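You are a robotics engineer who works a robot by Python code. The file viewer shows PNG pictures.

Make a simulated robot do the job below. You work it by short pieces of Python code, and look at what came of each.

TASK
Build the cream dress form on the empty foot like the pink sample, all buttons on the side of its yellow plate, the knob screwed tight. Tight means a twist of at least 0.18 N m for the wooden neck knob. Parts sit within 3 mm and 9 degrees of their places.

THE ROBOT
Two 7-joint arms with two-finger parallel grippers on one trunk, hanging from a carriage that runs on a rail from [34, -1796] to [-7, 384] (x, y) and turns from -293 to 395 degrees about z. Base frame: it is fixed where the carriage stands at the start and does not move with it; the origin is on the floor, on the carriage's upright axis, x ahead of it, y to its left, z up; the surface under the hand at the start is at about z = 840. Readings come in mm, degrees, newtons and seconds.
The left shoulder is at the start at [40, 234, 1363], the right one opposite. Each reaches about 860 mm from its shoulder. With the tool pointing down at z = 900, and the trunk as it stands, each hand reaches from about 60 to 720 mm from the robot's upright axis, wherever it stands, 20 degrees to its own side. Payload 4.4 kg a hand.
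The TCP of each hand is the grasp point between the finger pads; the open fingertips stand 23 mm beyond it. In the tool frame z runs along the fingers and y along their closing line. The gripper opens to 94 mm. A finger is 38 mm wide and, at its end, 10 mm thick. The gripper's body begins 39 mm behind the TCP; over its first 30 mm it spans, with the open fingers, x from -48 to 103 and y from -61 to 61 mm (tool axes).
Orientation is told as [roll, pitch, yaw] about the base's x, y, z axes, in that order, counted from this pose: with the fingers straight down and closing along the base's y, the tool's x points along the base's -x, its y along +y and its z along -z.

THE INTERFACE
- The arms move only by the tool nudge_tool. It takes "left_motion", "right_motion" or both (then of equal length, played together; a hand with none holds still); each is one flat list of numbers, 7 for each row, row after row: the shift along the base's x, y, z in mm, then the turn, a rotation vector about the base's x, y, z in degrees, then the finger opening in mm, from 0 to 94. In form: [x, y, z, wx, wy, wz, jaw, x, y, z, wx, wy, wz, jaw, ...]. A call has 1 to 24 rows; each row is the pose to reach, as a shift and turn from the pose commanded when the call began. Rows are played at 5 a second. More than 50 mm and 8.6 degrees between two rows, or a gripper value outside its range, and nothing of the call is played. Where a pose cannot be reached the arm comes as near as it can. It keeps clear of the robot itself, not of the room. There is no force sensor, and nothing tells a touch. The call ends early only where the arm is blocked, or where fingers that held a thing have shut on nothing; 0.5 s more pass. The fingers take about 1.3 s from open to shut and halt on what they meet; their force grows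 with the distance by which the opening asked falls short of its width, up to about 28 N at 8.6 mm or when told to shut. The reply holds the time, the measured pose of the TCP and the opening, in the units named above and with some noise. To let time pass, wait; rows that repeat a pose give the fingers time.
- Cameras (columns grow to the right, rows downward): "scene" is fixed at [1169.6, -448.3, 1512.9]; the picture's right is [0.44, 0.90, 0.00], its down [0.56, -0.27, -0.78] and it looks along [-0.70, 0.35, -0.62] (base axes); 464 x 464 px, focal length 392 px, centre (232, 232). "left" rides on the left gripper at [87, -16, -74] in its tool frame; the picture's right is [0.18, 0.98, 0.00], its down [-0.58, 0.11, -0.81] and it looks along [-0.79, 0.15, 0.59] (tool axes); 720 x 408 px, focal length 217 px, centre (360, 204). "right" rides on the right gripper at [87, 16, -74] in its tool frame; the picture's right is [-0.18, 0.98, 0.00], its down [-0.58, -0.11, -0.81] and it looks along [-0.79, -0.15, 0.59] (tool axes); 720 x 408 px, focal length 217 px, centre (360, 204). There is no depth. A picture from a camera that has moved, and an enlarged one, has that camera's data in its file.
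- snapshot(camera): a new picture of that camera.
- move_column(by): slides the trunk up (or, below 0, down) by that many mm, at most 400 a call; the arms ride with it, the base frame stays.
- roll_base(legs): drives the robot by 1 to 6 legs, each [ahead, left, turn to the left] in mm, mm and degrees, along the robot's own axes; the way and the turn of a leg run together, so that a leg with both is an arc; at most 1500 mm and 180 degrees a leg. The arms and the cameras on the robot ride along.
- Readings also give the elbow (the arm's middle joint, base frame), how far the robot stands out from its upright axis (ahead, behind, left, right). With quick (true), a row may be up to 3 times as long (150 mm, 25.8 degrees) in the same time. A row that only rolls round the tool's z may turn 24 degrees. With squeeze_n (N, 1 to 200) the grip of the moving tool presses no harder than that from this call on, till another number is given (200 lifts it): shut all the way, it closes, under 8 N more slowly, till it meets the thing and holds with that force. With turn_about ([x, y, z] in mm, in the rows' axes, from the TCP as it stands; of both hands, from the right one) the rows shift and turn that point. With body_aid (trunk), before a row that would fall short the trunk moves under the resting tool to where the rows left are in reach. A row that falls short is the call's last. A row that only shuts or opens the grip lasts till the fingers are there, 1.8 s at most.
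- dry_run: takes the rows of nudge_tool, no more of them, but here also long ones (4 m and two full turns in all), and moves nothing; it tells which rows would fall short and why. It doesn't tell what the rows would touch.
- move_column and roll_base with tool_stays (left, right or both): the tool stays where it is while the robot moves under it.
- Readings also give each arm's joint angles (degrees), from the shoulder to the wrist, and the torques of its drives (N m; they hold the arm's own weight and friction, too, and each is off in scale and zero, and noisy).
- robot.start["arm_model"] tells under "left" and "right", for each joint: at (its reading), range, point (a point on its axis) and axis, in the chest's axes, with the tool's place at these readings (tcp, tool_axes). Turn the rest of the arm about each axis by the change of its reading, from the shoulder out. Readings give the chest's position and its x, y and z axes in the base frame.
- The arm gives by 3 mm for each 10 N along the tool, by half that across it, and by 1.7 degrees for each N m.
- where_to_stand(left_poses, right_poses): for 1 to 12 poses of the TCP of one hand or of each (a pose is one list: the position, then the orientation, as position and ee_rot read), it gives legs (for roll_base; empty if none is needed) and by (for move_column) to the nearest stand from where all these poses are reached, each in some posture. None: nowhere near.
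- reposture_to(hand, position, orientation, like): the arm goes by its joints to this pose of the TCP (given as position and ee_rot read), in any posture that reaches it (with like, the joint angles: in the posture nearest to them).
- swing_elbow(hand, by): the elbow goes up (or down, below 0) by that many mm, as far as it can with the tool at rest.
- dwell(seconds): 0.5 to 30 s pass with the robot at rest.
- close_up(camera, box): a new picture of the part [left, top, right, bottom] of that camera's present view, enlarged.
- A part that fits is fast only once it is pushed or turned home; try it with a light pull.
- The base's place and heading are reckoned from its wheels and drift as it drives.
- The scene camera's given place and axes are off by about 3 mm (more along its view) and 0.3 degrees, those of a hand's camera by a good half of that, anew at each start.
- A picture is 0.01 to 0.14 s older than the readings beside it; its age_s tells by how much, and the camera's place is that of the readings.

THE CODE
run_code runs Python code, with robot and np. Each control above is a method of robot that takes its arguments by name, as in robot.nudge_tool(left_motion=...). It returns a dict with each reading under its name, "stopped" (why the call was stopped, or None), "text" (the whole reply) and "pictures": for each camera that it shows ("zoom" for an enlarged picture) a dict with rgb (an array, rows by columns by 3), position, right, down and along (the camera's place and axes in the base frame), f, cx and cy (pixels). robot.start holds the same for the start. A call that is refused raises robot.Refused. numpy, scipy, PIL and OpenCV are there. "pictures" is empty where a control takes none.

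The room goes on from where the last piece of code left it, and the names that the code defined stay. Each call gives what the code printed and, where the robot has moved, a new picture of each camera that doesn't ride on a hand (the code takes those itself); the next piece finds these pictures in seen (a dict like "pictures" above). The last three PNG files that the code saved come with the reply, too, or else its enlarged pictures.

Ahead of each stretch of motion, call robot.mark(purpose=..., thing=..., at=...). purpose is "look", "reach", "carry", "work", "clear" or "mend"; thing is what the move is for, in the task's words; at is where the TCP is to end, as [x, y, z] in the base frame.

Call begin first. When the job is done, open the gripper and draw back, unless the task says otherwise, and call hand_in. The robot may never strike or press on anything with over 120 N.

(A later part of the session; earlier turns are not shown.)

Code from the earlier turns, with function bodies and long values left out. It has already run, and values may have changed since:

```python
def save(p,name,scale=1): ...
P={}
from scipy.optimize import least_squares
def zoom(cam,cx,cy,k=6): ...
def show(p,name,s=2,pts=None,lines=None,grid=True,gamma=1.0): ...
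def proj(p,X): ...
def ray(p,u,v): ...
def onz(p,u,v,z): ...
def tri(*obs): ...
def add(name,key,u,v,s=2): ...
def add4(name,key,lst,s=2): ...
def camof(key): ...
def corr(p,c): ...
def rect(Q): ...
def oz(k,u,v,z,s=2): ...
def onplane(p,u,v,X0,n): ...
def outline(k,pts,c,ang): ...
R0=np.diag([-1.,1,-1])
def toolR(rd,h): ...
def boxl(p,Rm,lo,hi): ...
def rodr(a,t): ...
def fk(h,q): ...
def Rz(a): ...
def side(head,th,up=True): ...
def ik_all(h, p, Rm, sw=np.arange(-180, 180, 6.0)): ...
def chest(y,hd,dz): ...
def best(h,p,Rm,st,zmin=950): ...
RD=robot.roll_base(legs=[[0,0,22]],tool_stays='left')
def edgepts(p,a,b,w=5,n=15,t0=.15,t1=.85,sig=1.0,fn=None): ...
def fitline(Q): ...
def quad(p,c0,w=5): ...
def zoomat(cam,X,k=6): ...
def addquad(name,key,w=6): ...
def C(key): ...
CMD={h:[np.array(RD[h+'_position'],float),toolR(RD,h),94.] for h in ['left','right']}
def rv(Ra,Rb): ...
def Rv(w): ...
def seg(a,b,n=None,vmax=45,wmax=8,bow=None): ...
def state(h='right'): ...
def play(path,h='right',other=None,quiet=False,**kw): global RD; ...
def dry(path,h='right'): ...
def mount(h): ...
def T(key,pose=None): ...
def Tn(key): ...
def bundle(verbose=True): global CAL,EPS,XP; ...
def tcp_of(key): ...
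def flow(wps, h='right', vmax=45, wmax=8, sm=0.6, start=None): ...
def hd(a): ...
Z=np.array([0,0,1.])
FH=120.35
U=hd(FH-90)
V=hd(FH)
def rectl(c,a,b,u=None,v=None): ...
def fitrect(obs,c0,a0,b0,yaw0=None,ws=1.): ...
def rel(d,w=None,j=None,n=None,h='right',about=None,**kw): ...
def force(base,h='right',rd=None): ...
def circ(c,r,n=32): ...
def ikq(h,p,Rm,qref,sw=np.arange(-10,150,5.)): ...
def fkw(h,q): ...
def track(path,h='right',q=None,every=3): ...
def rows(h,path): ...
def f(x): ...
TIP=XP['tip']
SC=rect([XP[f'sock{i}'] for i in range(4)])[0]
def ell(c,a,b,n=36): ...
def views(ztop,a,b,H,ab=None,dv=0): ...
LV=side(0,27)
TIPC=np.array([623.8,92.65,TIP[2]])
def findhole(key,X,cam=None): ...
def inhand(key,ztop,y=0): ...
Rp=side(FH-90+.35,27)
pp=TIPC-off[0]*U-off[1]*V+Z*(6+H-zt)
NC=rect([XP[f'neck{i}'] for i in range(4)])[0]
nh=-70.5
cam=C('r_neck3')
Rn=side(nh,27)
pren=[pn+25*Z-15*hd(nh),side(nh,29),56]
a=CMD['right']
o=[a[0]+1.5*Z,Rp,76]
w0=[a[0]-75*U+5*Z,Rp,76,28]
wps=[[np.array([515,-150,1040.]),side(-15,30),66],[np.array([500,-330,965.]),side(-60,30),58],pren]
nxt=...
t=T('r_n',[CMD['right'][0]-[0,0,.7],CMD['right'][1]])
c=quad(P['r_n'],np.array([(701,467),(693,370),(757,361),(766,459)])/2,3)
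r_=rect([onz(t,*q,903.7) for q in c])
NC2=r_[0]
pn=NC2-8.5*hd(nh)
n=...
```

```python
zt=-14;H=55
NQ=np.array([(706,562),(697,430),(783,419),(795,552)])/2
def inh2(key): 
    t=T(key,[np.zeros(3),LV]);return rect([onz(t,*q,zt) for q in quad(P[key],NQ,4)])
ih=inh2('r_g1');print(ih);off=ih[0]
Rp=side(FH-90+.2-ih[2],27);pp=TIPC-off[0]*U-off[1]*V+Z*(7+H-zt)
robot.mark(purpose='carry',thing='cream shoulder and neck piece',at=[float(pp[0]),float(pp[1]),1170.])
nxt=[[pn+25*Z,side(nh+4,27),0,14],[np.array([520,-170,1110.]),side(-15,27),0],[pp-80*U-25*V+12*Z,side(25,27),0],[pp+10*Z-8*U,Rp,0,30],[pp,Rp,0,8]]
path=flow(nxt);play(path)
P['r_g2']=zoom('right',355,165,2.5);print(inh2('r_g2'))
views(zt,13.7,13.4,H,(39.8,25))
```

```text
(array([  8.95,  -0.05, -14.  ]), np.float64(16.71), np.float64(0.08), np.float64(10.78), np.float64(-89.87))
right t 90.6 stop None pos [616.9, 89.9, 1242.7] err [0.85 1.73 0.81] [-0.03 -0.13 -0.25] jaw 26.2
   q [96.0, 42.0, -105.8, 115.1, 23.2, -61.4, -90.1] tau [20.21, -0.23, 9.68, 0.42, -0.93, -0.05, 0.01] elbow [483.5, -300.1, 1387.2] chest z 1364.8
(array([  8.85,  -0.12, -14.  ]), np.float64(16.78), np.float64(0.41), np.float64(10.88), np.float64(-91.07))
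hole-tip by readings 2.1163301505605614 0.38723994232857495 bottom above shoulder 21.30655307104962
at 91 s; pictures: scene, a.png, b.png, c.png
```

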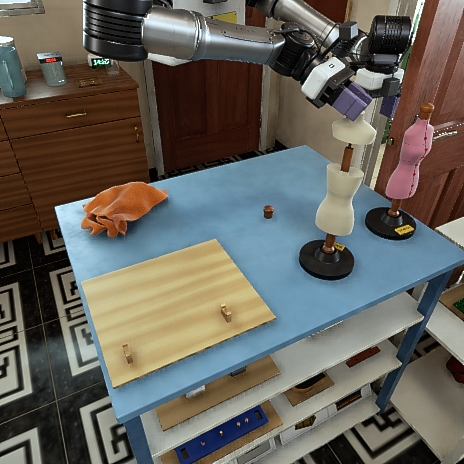

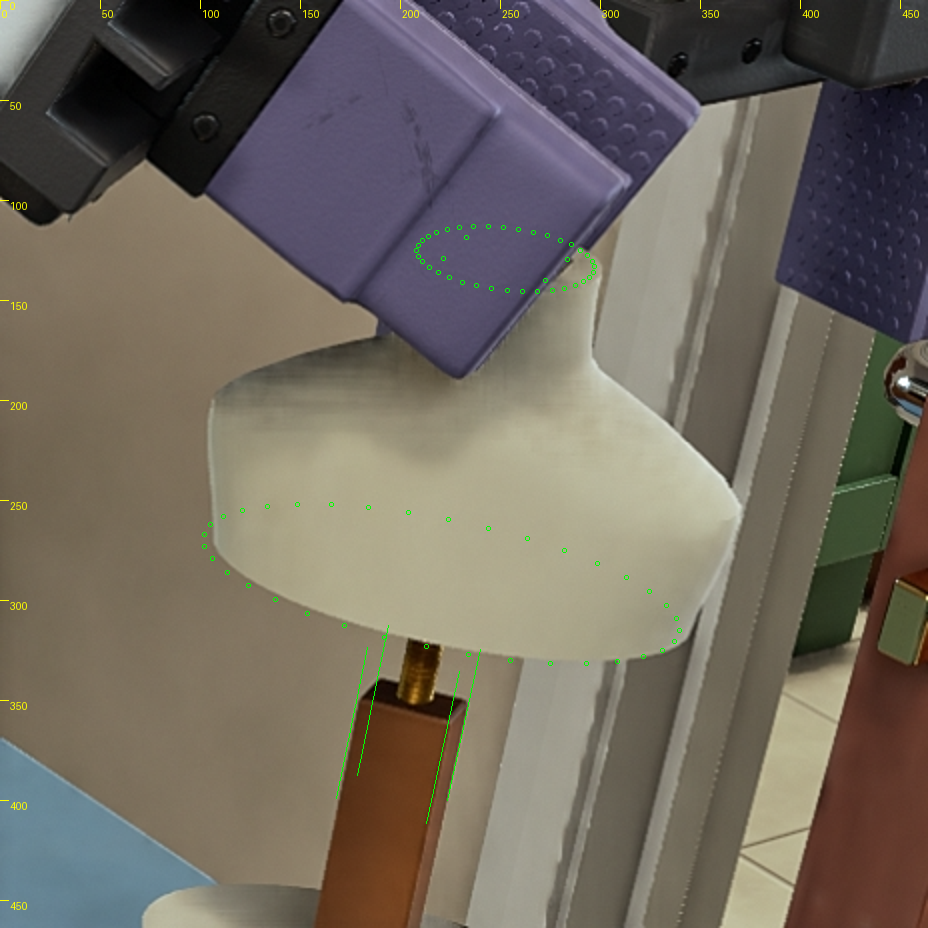

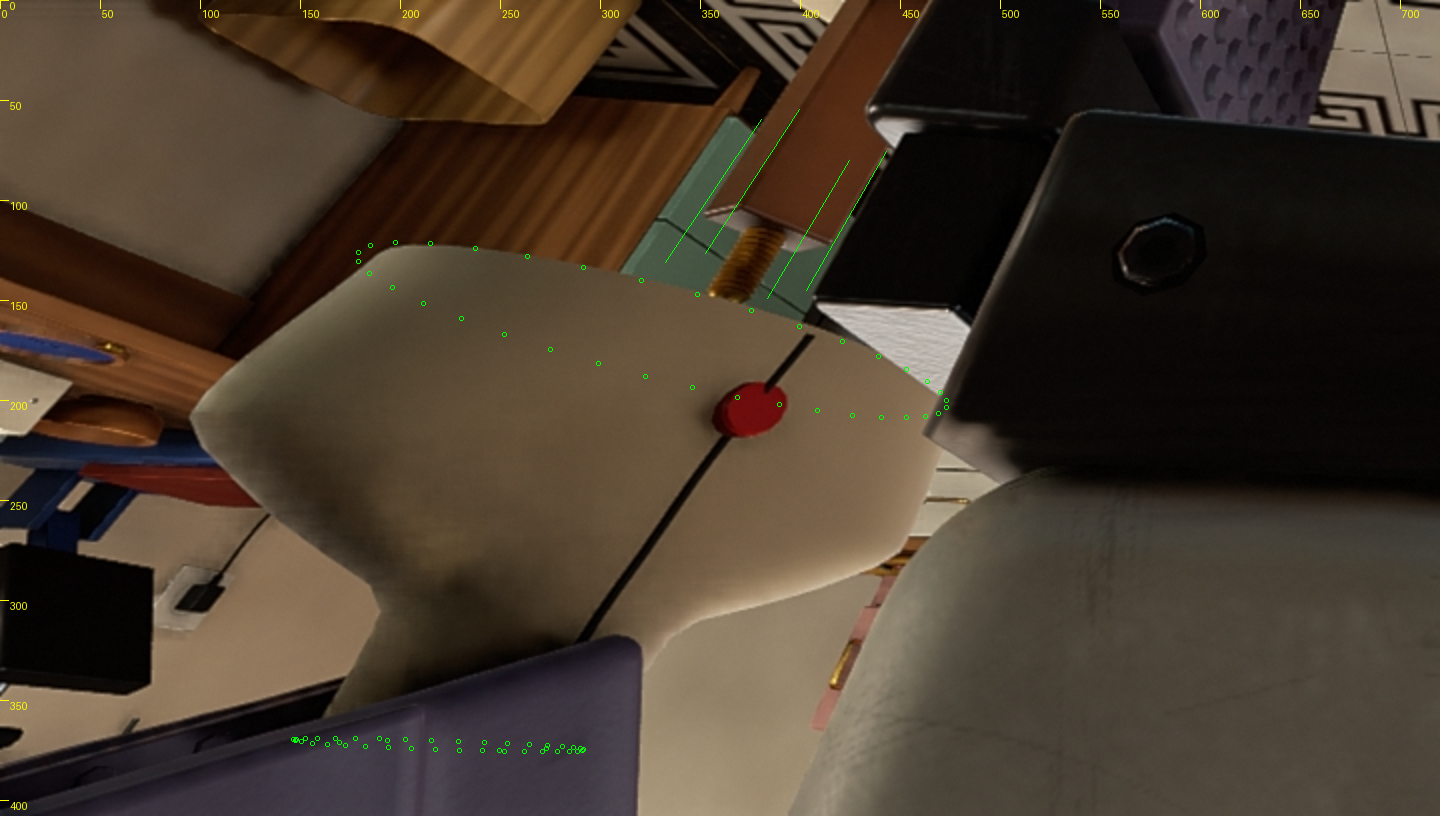

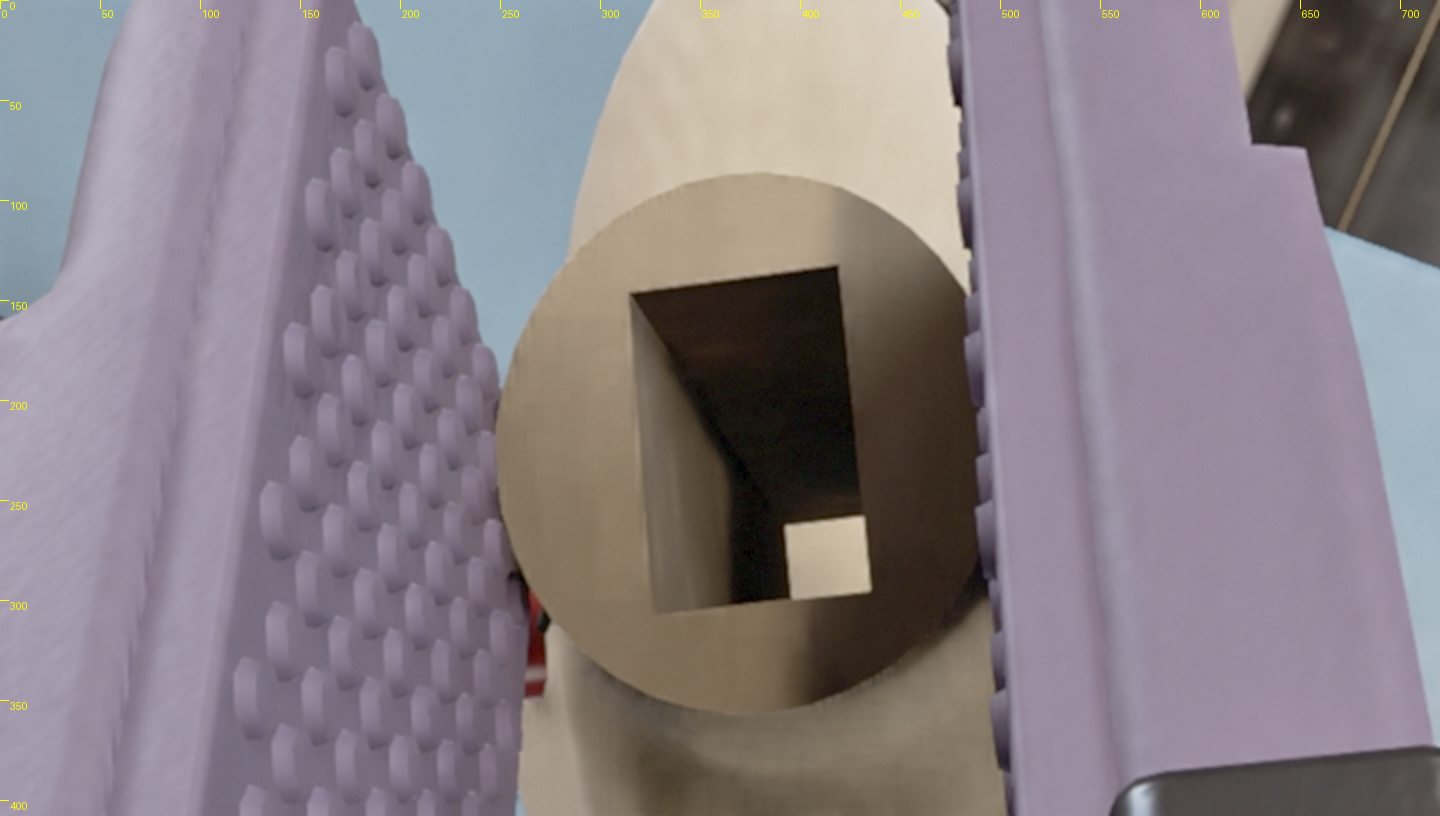

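```python
t=T('r_h',[np.zeros(3),LV]);print('hole bottom centre',onz(t,784/2,525/2,zt-H)-[8.4,5.4,0])
rel(-19.7*Z-.2*U,n=4);B0=RD
views(zt,13.7,13.4,H,(39.8,25))
import os;os.remove('b.png')
```

```text
hole bottom centre [  9.13   0.06 -69.  ]
right t 91.9 stop None pos [616.4, 87.6, 1222.7] err [ 0.52 -0.47  0.51] [-0.03 -0.13 -0.25] jaw 26.2
   q [93.6, 41.8, -106.3, 114.5, 20.2, -61.2, -88.7] tau [20.64, -0.56, 9.24, 0.71, -0.82, -0.04, -0.03] elbow [485.8, -304.7, 1374.8] chest z 1364.8
hole-tip by readings 0.5227066426736251 -1.344915973029563 bottom above shoulder 1.3065530710496205
at 92 s; pictures: scene, a.png, c.png
```

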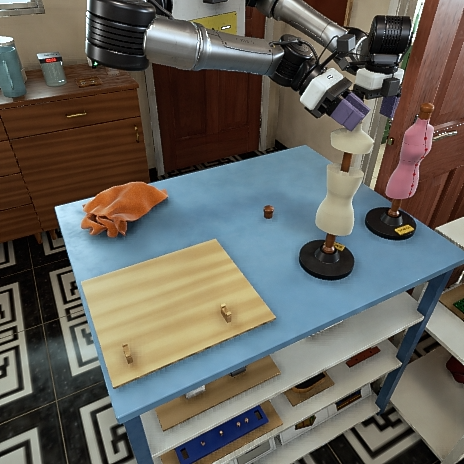

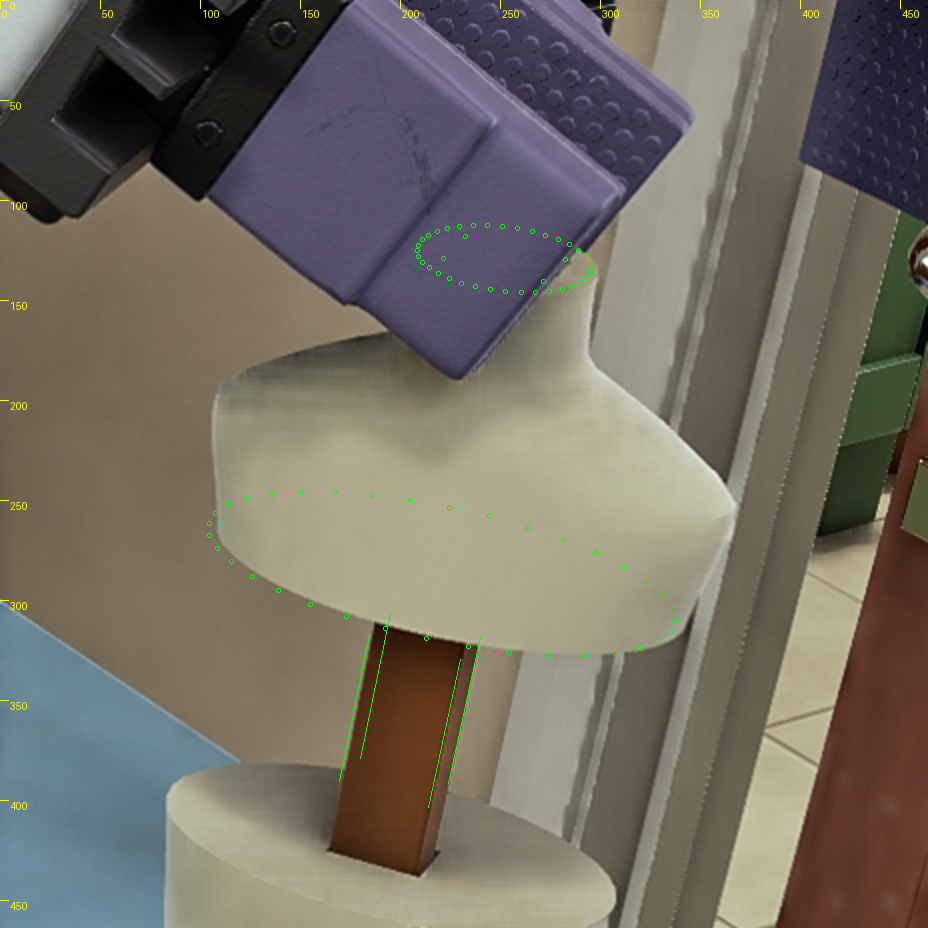

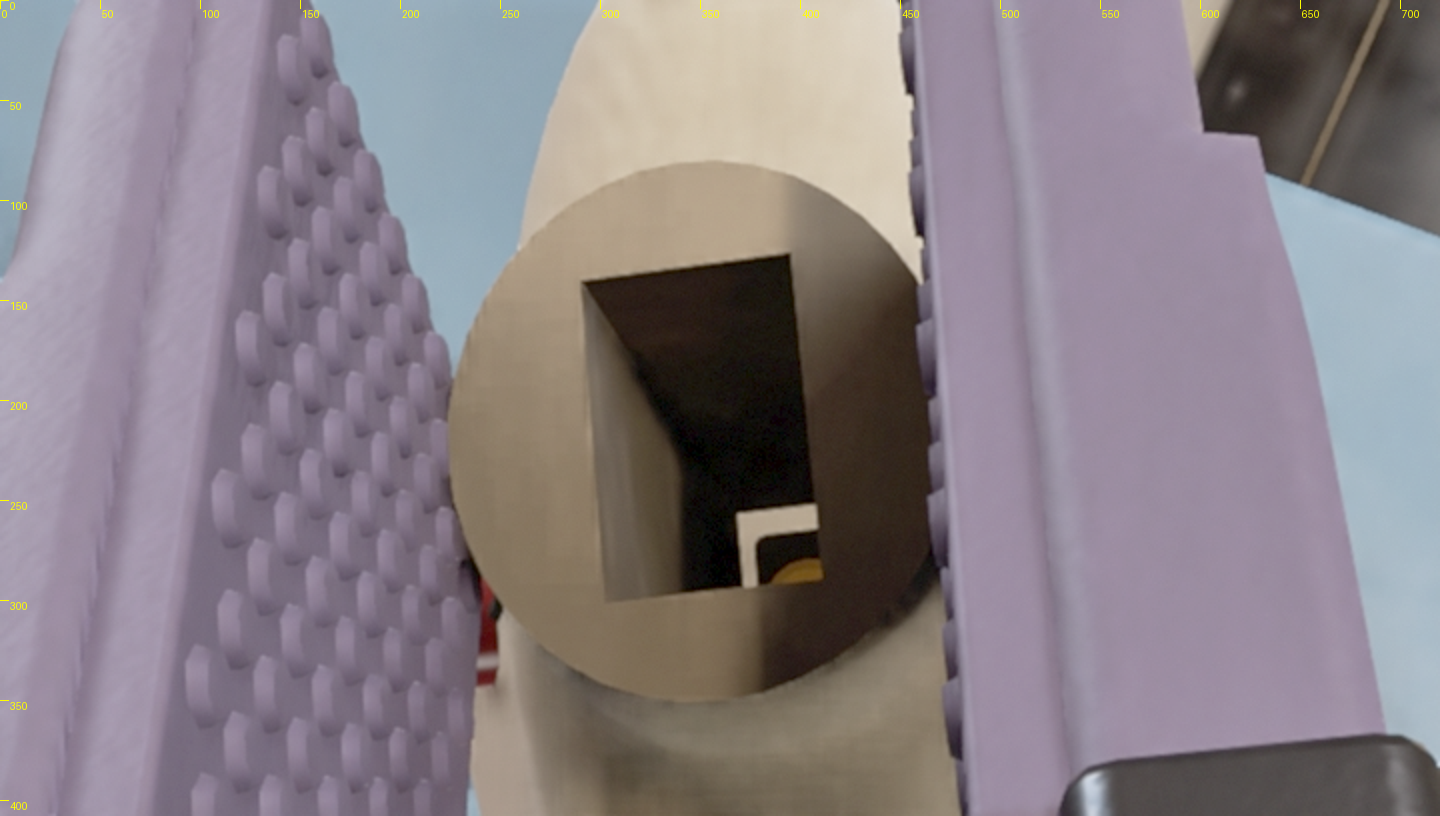

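```python
p1=CMD['right'][0]-.85*U-.5*V
play([[p1-.6*Z,Rp,0],[p1-2.5*Z,Rp,0],[p1-5*Z,Rp,0],[p1-8*Z,Rp,0]]);F=force(B0);print('F',F)
P['r_g2']=zoom('right',355,165,2.5);ih=inh2('r_g2');print(ih)
P['r_h']=zoom('right',360,180,6);show(C('r_h'),'c.png',2,gamma=.6)
if F[2]>-3 and np.abs(ih[0]-off).max()<.6:
    play(flow([[p1+[.2,0,-20],Rp,0,12],[p1+[.3,0,-47],Rp,0,14]]))
    B0=RD;rel(-8.5*Z-.5*U,n=3);F=force(B0);print('F',F)
P['s_h']=zoomat('scene',SC+230*Z,4);show(C('s_h'),'a.png',2,gamma=.8)
P['r_h2']=zoom('right',360,180,6);show(C('r_h2'),'b.png',2,gamma=.6)
```

```text
right t 93.2 stop None pos [615.9, 87.1, 1214.2] err [ 0.5  -0.11  0.01] [ 0.01 -0.11 -0.26] jaw 26.2
   q [92.6, 41.8, -106.5, 114.4, 18.9, -61.0, -88.2] tau [20.02, -0.4, 9.25, 0.95, -0.92, -0.11, 0.04] elbow [489.4, -301.6, 1369.7] chest z 1364.8
F [-0.5  -0.64  0.48]
(array([  8.85,  -0.1 , -14.  ]), np.float64(16.77), np.float64(0.19), np.float64(10.86), np.float64(-90.66))
right t 94.1 stop None pos [616.8, 87.2, 1173.3] err [ 1.1  -0.01 -1.89] [-0.03 -0.13 -0.25] jaw 26.2
   q [87.9, 41.1, -107.3, 112.3, 13.3, -60.1, -85.8] tau [20.99, 0.73, 9.11, 1.45, -0.87, -0.12, -0.04] elbow [485.6, -297.8, 1344.8] chest z 1364.8
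right t 94.9 stop None pos [617.2, 86.7, 1169.8] err [ 1.93 -0.26  3.11] [ 0.12  0.07 -0.1 ] jaw 26.2
   q [87.2, 41.1, -107.2, 112.3, 12.5, -59.9, -85.3] tau [15.98, 0.73, 6.22, 0.5, -0.12, -0.13, -0.11] elbow [488.1, -297.2, 1342.4] chest z 1365.0
F [ 2.54  1.18 -7.86]
at 95 s; pictures: scene, c.png, a.png, b.png
```

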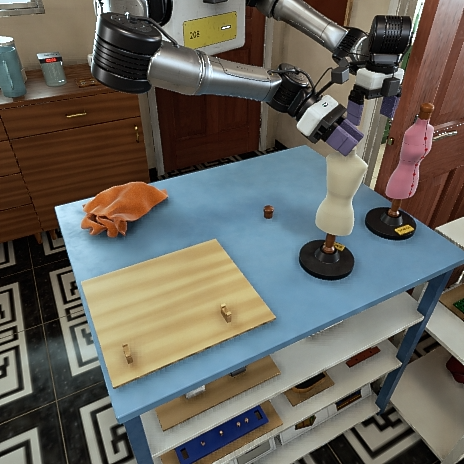

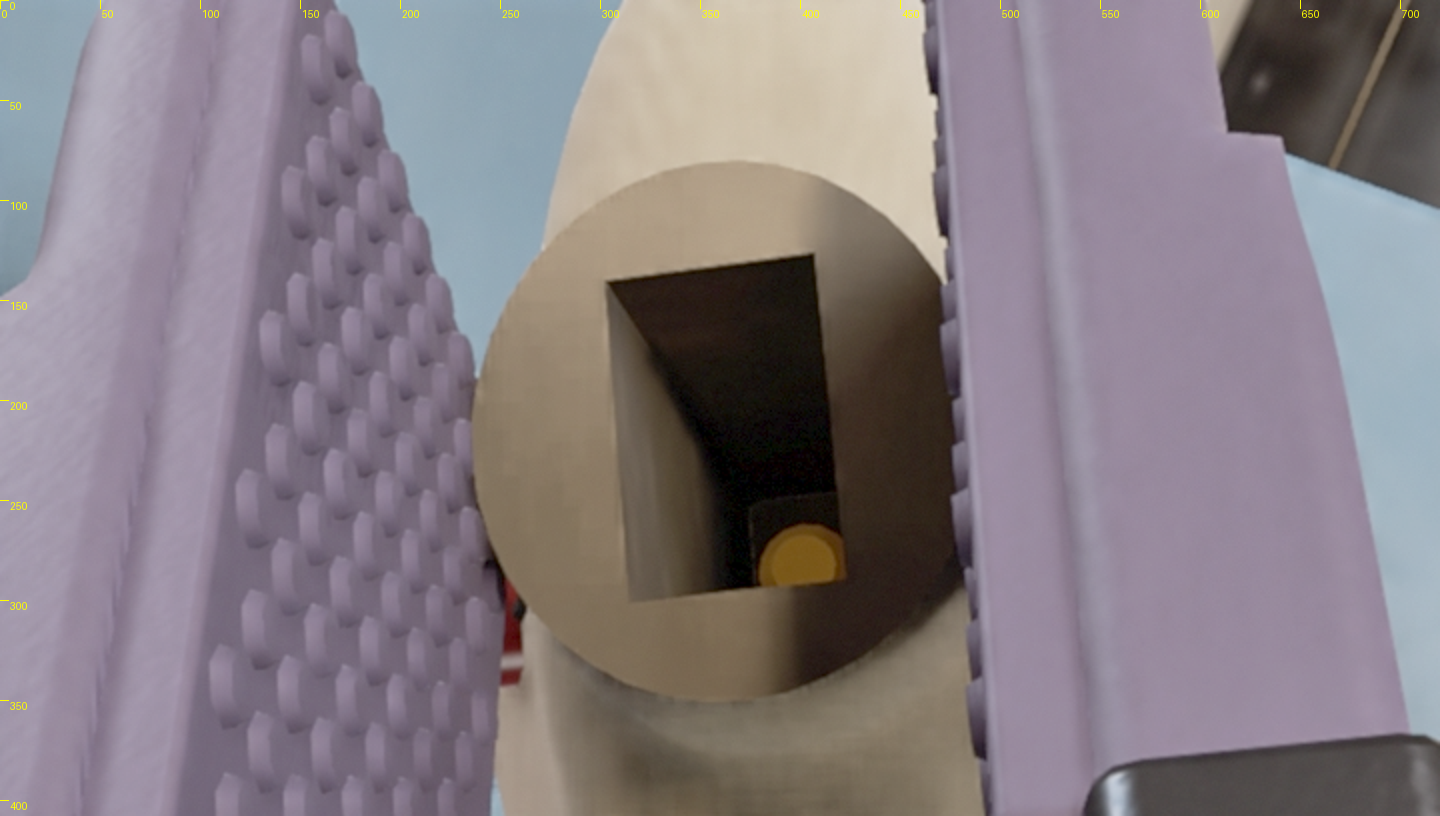

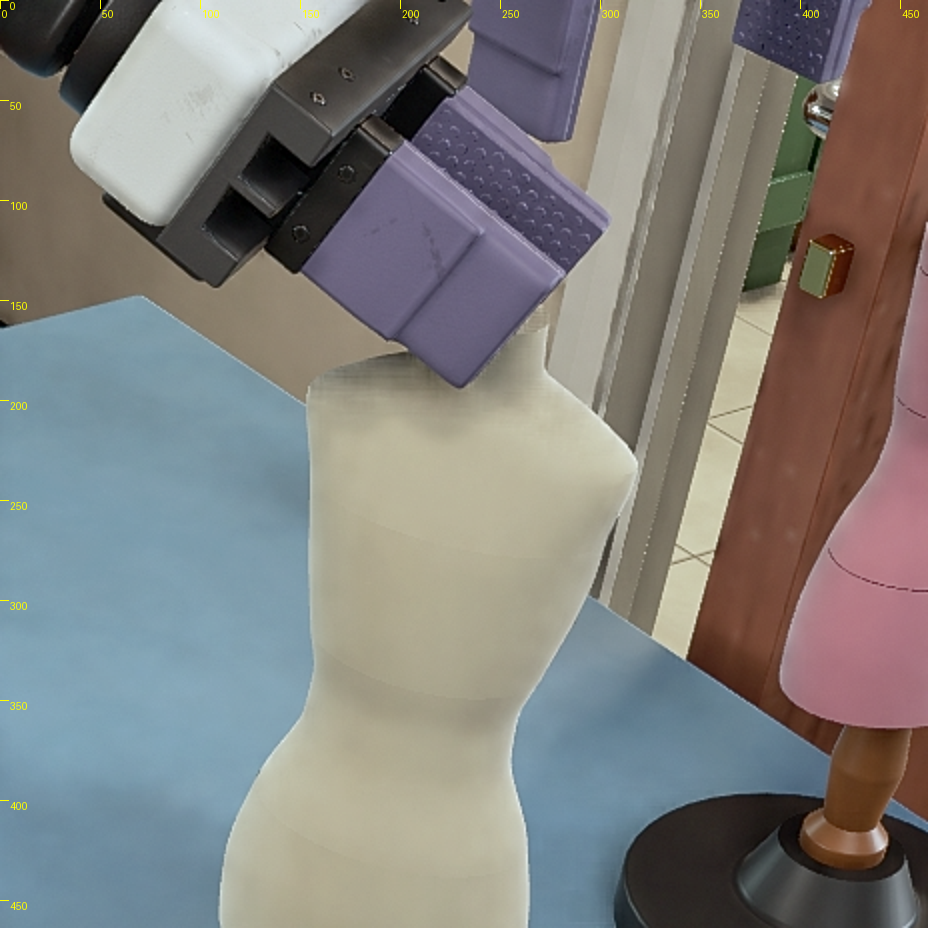

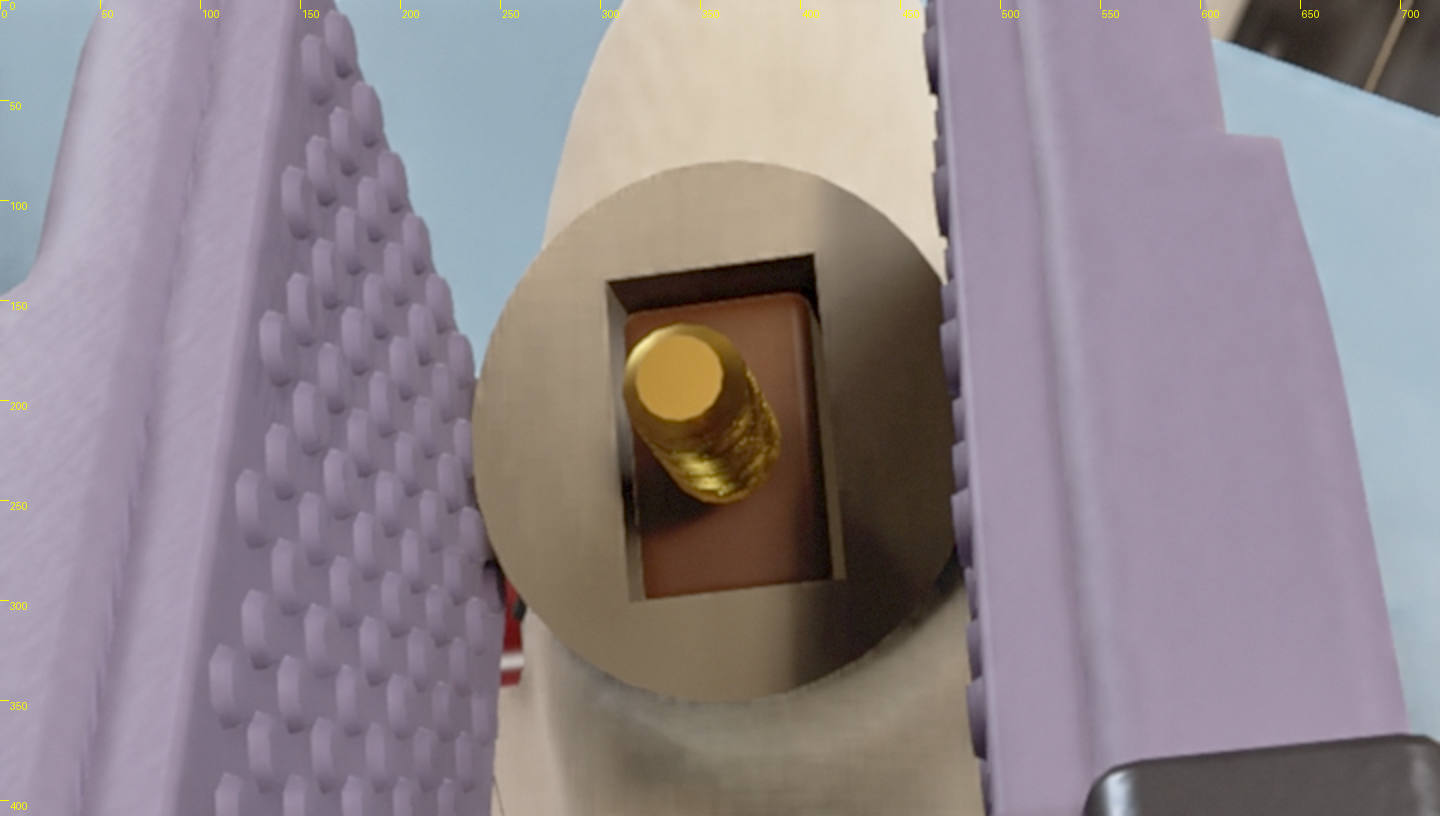

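```python
P['s_k']=zoom('scene',268,212);print('knob view change',np.abs(P['s_k']['rgb'][190:275,205:268].astype(float)/P['s_k']['rgb'][190:275,205:268].mean()-P['s_knob']['rgb'][190:275,205:268]/P['s_knob']['rgb'][190:275,205:268].mean()).mean())
KC=oz('s_knob',466,515,841);print(KC)
def top(yaw): return Rz(yaw)@R0
a=CMD['right'];o=[a[0]+3*Z,Rp,56]
w0=[a[0]-60*U+10*Z,Rp,56,28]
prek=[KC+85*Z,top(215),52]
wps=[[np.array([470,50,1080.]),side(32,58),54],prek]
kt=np.array([*TIPC[:2],1205.])
nxt=[[KC+31*Z,top(215),52],[KC+80*Z,top(215),52],[np.array([500,50,1180.]),top(220),52],[kt,top(225),52],[kt-15*Z,top(120),52],[kt-15*Z,top(20),52],[kt-15*Z,top(-85),52]]
track(flow([w0]+wps+nxt),every=6);dry([w0]+wps+nxt)
show(C('s_k'),'a.png',2,pts=circ(KC,12.6)+circ(KC+17.5*Z,14.6)+circ(KC+28*Z,14.6))
```

```text
knob view change 0.06158184287920821
[394.37  60.21 841.  ]
0 [ 592.   73. 1171.] [  87.   43. -107.  118.   11.  -64.  -85.] [ 485. -312. 1340.] 100.0 26
6 [ 454.   52. 1046.] [  81.   37. -112.  124.   42.  -70.  -91.] [ 489. -277. 1305.] 100.0 20
12 [405.  59. 941.] [  73.   28. -114.  108.   63.  -66. -104.] [ 484. -222. 1251.] 100.0 33
18 [ 514.   56. 1174.] [  96.   36. -103.  107.   92.  -80. -128.] [ 495. -265. 1394.] 100.0 35
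24 [ 624.   93. 1201.] [  97.   27. -101.   80.   97.  -83. -127.] [ 500. -208. 1399.] 100.0 32
30 [ 624.   93. 1195.] [  96.   27. -101.   80.   97.  -83.  -79.] [ 501. -208. 1395.] 100.0 32
36 [ 624.   93. 1190.] [  96.   27. -101.   80.   96.  -82.  -32.] [ 501. -208. 1392.] 100.0 33
42 [ 624.   93. 1190.] [  96.   27. -101.   80.   96.  -82.   16.] [ 501. -208. 1392.] 100.0 33
48 [ 624.   93. 1190.] [  96.   27. -101.   80.   96.  -82.   63.] [ 501. -208. 1392.] 100.0 33
54 [ 624.   93. 1190.] [  96.   27. -101.   80.   96.  -82.  111.] [ 501. -208. 1392.] 100.0 33
60 [ 624.   93. 1190.] [  96.   27. -101.   80.   96.  -82.  158.] [ 501. -208. 1392.] 100.0 14
every row is in reach
at 95 s; pictures: scene, a.png
```

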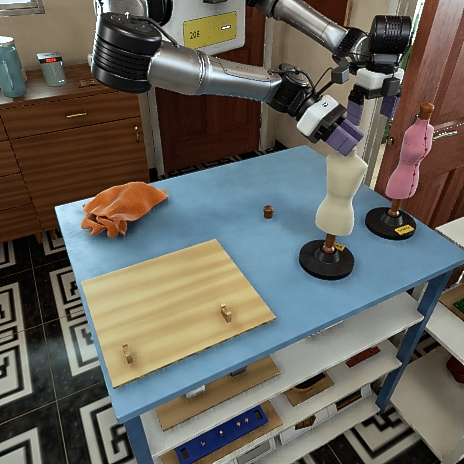

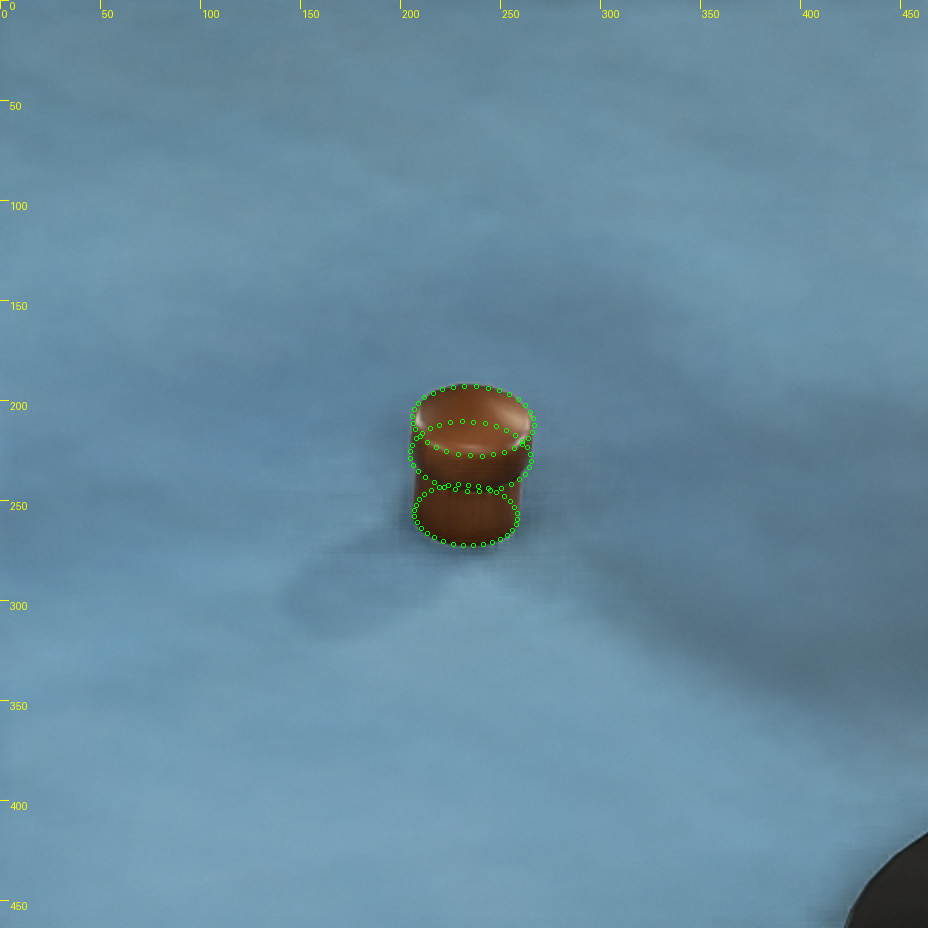

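```python
robot.mark(purpose='clear',thing='cream shoulder and neck piece',at=[float(x) for x in w0[0]])
play([o]+flow([w0],start=o))
P['r_tip']=zoomat('right',TIP,4);CT=list(CMD['right'])
robot.mark(purpose='reach',thing='wooden neck knob',at=[float(x) for x in KC+31*Z])
prek=[KC+68*Z,top(215),52]
play(flow([wps[0],[KC+100*Z,top(215),52],prek+[20]]))
P['r_k']=zoomat('right',KC+20*Z,3);P['s_k']=zoomat('scene',KC+30*Z,6)
def knobl(c): return circ(c,12.6)+circ(c+17.5*Z,14.6)+circ(c+27.5*Z,14.6)
show(C('r_k'),'a.png',2,pts=knobl(KC));show(C('s_k'),'b.png',2,pts=knobl(KC))
P['l_top']=zoomat('left',SC+270*Z,6);P['s_top']=zoomat('scene',SC+270*Z,8)
show(C('l_top'),'c.png',2,pts=[TIP]+circ(TIP-10*Z,13.5))
```

```text
right t 96.2 stop None pos [564.7, 55.8, 1176.9] err [ 1.21 -0.84  0.21] [ 0.12  0.07 -0.1 ] jaw 56.2
   q [87.9, 45.9, -108.7, 124.7, 10.1, -67.4, -83.2] tau [18.64, 0.66, 8.63, 1.94, -0.75, 0.0, -0.08] elbow [479.2, -327.6, 1343.4] chest z 1364.6
right t 98.8 stop None pos [396.5, 58.9, 907.1] err [ 2.13 -1.31 -1.9 ] [-0.08 -0.06 -0.2 ] jaw 53.0
   q [71.4, 25.7, -118.0, 104.9, 61.2, -61.9, -102.0] tau [18.24, 0.39, 6.86, 3.13, -0.14, 0.05, -0.02] elbow [478.0, -209.9, 1236.7] chest z 1362.5
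at 99 s; pictures: scene, a.png, b.png, c.png
```

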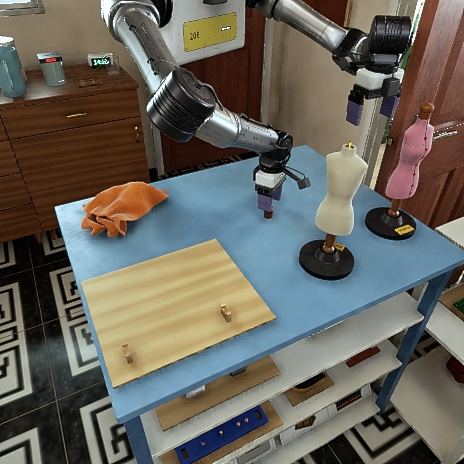

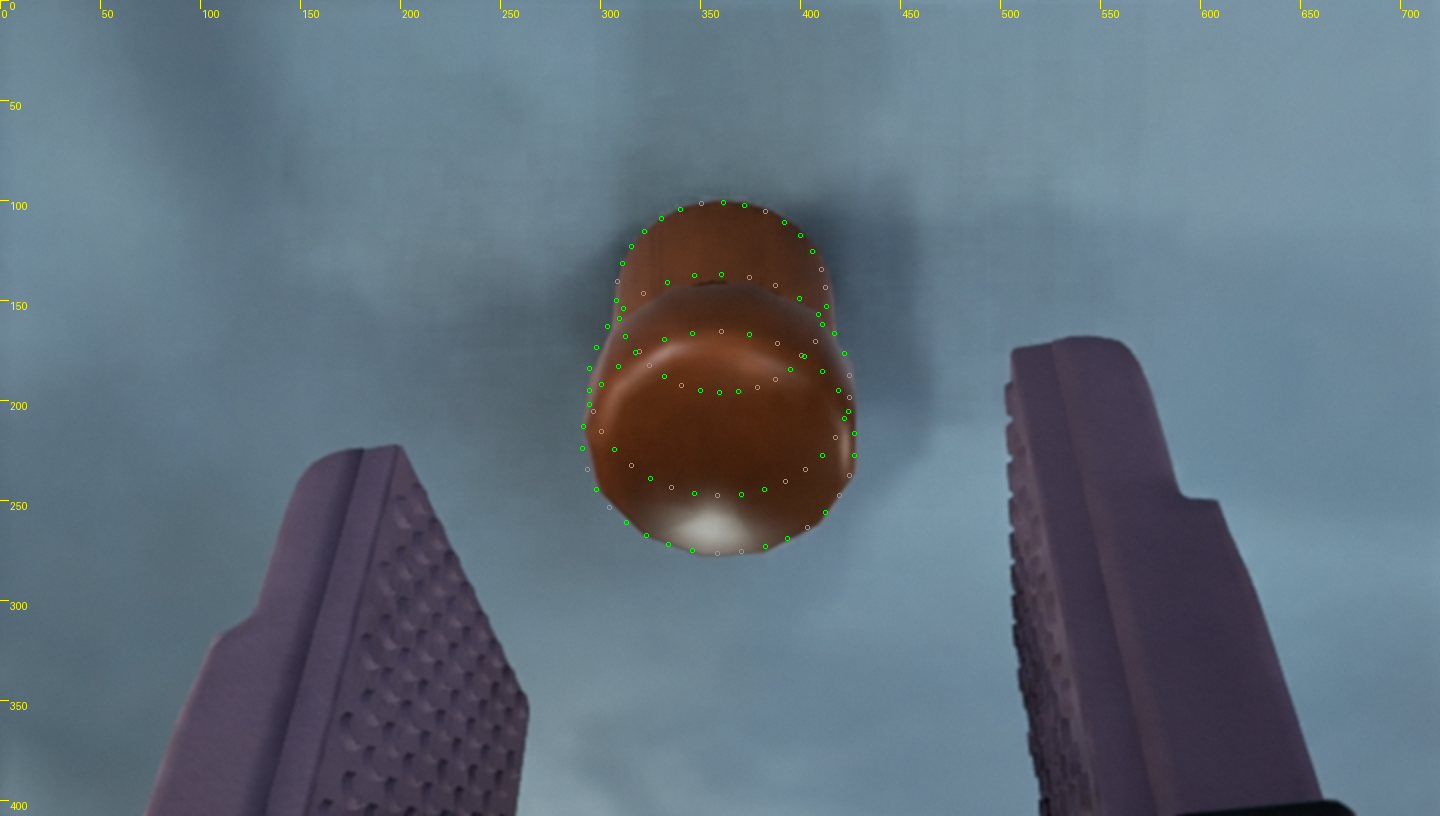

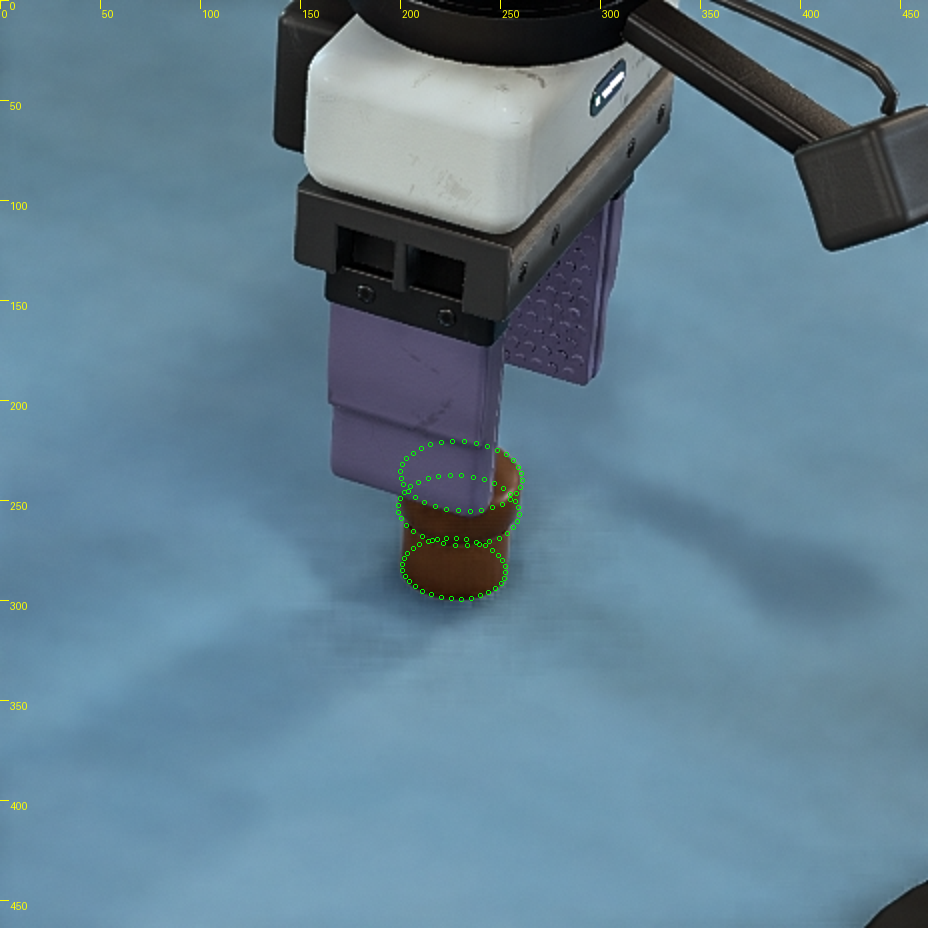

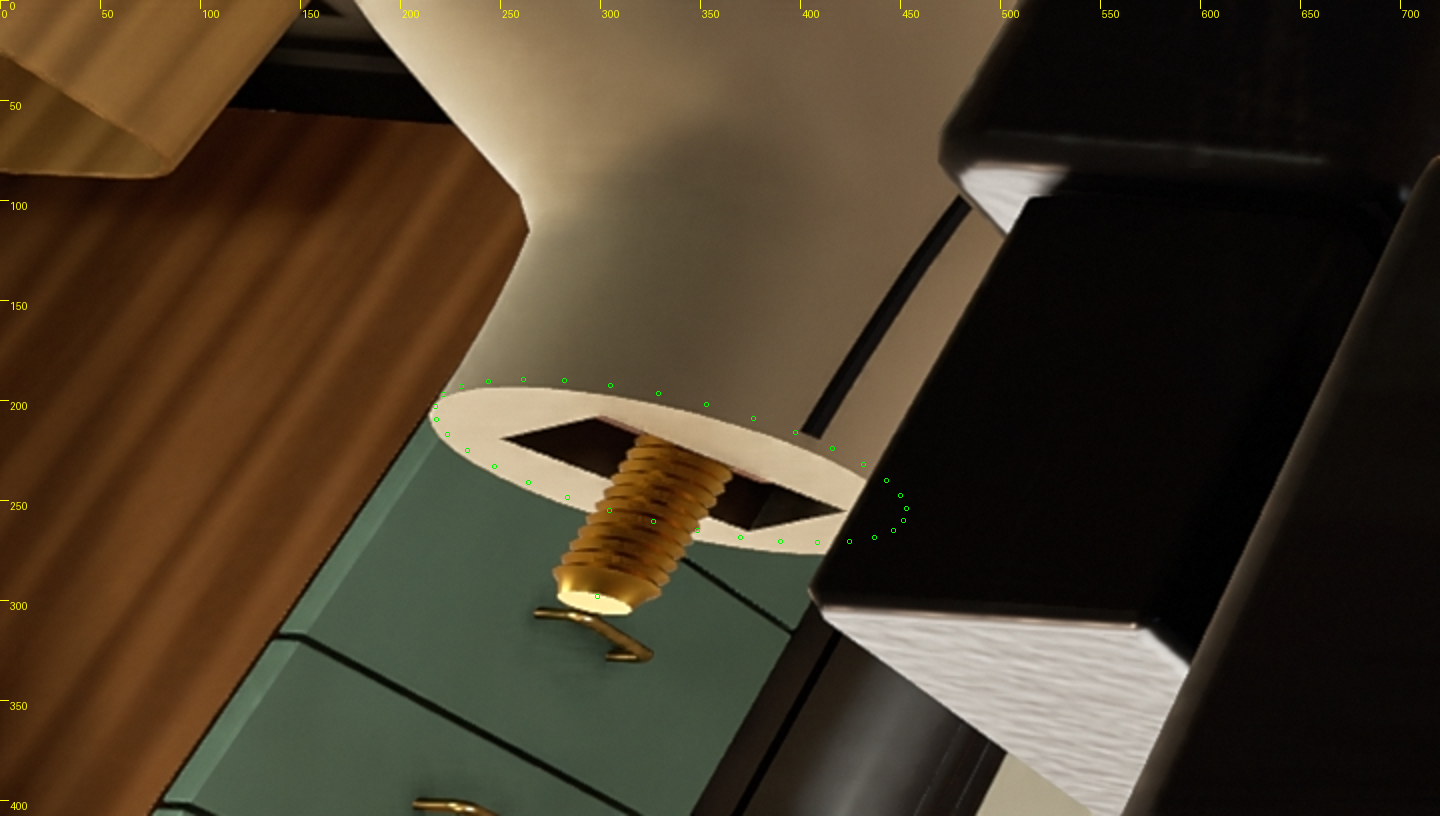

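```python
e=tcp_of('r_k')[0]-CMD['right'][0];print(e)
pk=KC+31*Z-(e+np.array([2.13,-1.31,-1.9]))/2*.9
play(flow([[pk+10*Z,top(215),48,14],[pk,top(215),46,8]]))
def fitcirc(cam,c0,r,angs,w=6):
    # edge points along projected circle, back-projected on its plane
    out=[]
    for a_ in angs:
        u0=proj(cam,c0+r*hd(a_-3));u1=proj(cam,c0+r*hd(a_+3));q=edgepts(cam,u0,u1,w,1,.5,.5)
        if len(q): out.append(onz(cam,*q[0],c0[2])[:2])
    out=np.array(out);s=least_squares(lambda x:np.r_[np.linalg.norm(out-x[:2],axis=1)-x[2],(x[2]-r)*.5],[*c0[:2],r],loss='soft_l1',f_scale=.2);return s.x
P['r_k']=zoom('right',355,140,3);t=T('r_k',[np.zeros(3),top(180)])
print([fitcirc(t,np.array([0,0,z]),12.6,np.arange(-70,85,8),8) for z in (-30.,-31.,-32.)])
show(t,'a.png',2,pts=knobl(np.array([0,0,-31.])))
P['s_k']=zoomat('scene',KC+25*Z,10);Rk=top(215)
show(C('s_k'),'b.png',2,pts=circ(KC,12.6)+[KC+31*Z+Rk@[x,y,23] for x in(-19,19) for y in (33,)])
```

```text
[ 1.58 -1.18 -1.36]
right t 99.9 stop None pos [392.7, 61.0, 874.2] err [-0.   -0.33  0.73] [-0.22 -0.03  0.  ] jaw 46.1
   q [67.9, 23.9, -118.8, 100.2, 59.2, -59.6, -102.9] tau [19.34, 0.48, 6.7, 3.53, -0.15, 0.02, 0.01] elbow [469.8, -200.8, 1215.8] chest z 1362.5
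[array([ 2.49,  0.41, 11.07]), array([ 3.22, -0.04, 11.15]), array([ 2.56, -0.48, 11.68])]
at 100 s; pictures: scene, a.png, b.png
```

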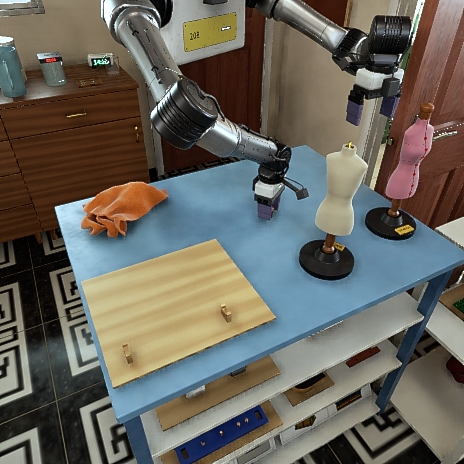

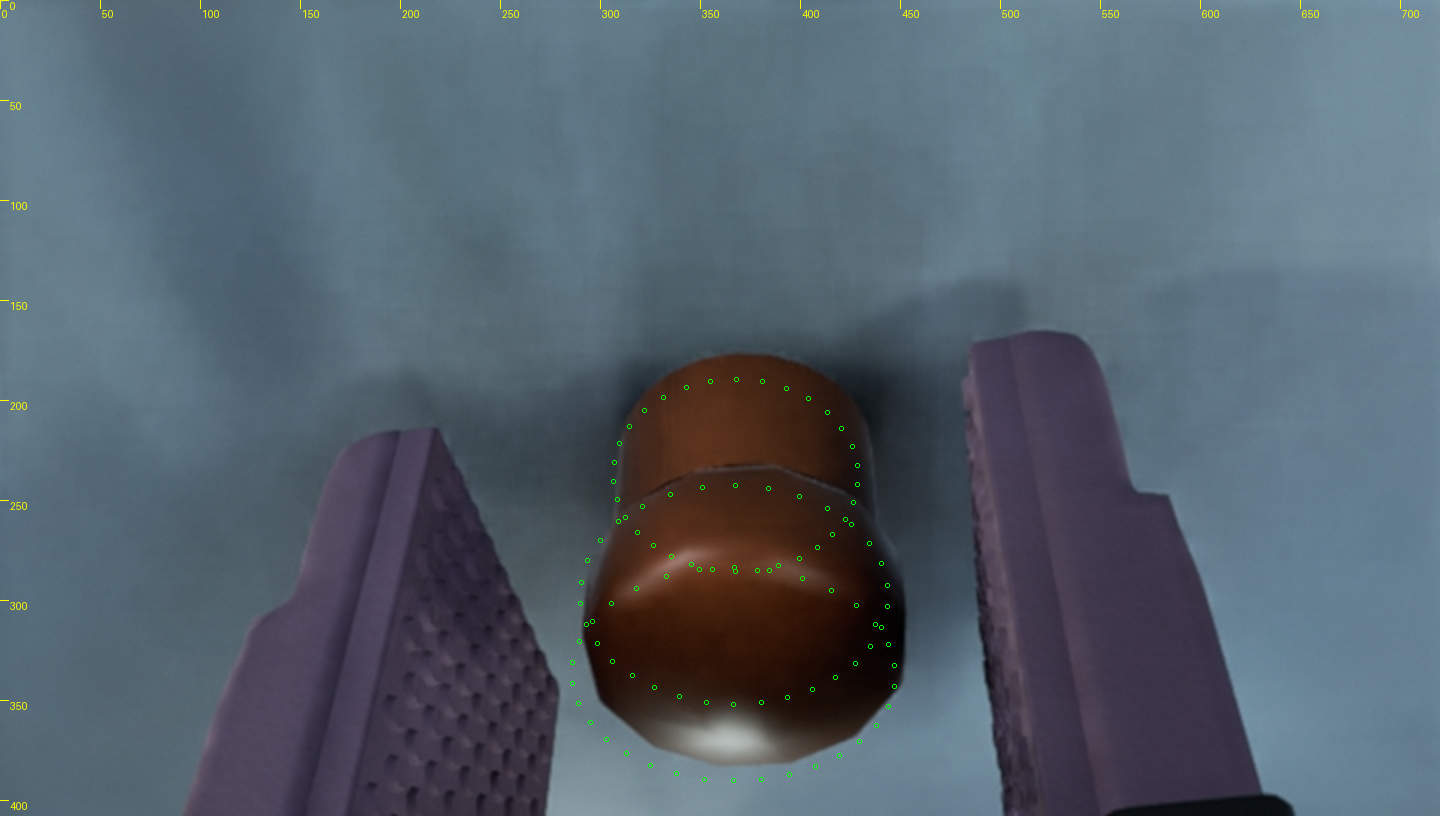

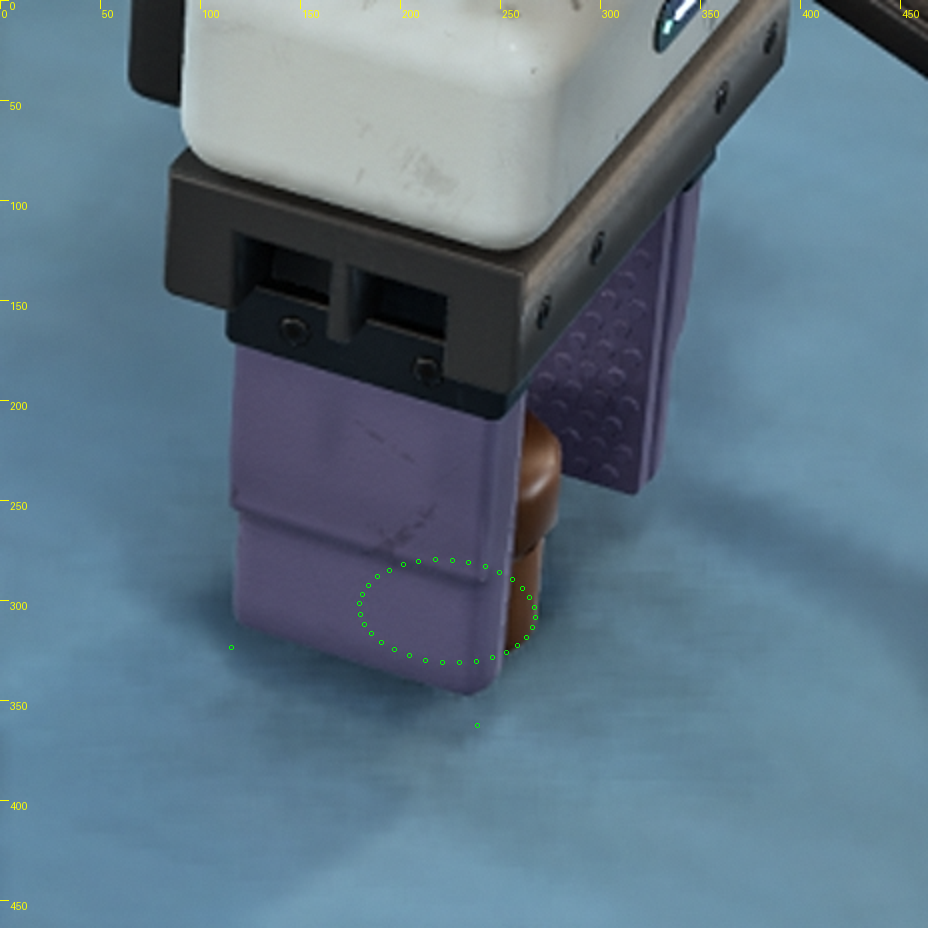

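```python
pk=pk+Rk@[1.3,1.3,1.0]
play([[pk,Rk,46],[pk,Rk,0]])
P['r_k']=zoom('right',355,140,3);t=T('r_k',[np.zeros(3),top(180)])
show(t,'a.png',2,pts=knobl(np.array([0,0,-32.])),gamma=.8)
P['s_k']=zoomat('scene',KC+25*Z,10)
show(C('s_k'),'b.png',2,pts=circ(KC,12.6)+[KC+32*Z+Rk@[x,y,z] for x in(-19,19) for y in (24.5,) for z in (23,10)])
print(tcp_of('r_k')[0]-KC)
```

```text
right t 101.1 stop None pos [395.5, 61.2, 873.2] err [0.99 0.19 0.73] [-0.22 -0.03  0.  ] jaw 28.2
   q [68.0, 23.9, -118.8, 99.9, 59.4, -59.4, -103.3] tau [18.46, 0.85, 6.83, 3.54, -0.07, 0.01, -0.03] elbow [470.7, -200.5, 1217.3] chest z 1362.5
[ 0.53  0.05 31.97]
at 101 s; pictures: scene, a.png, b.png
```

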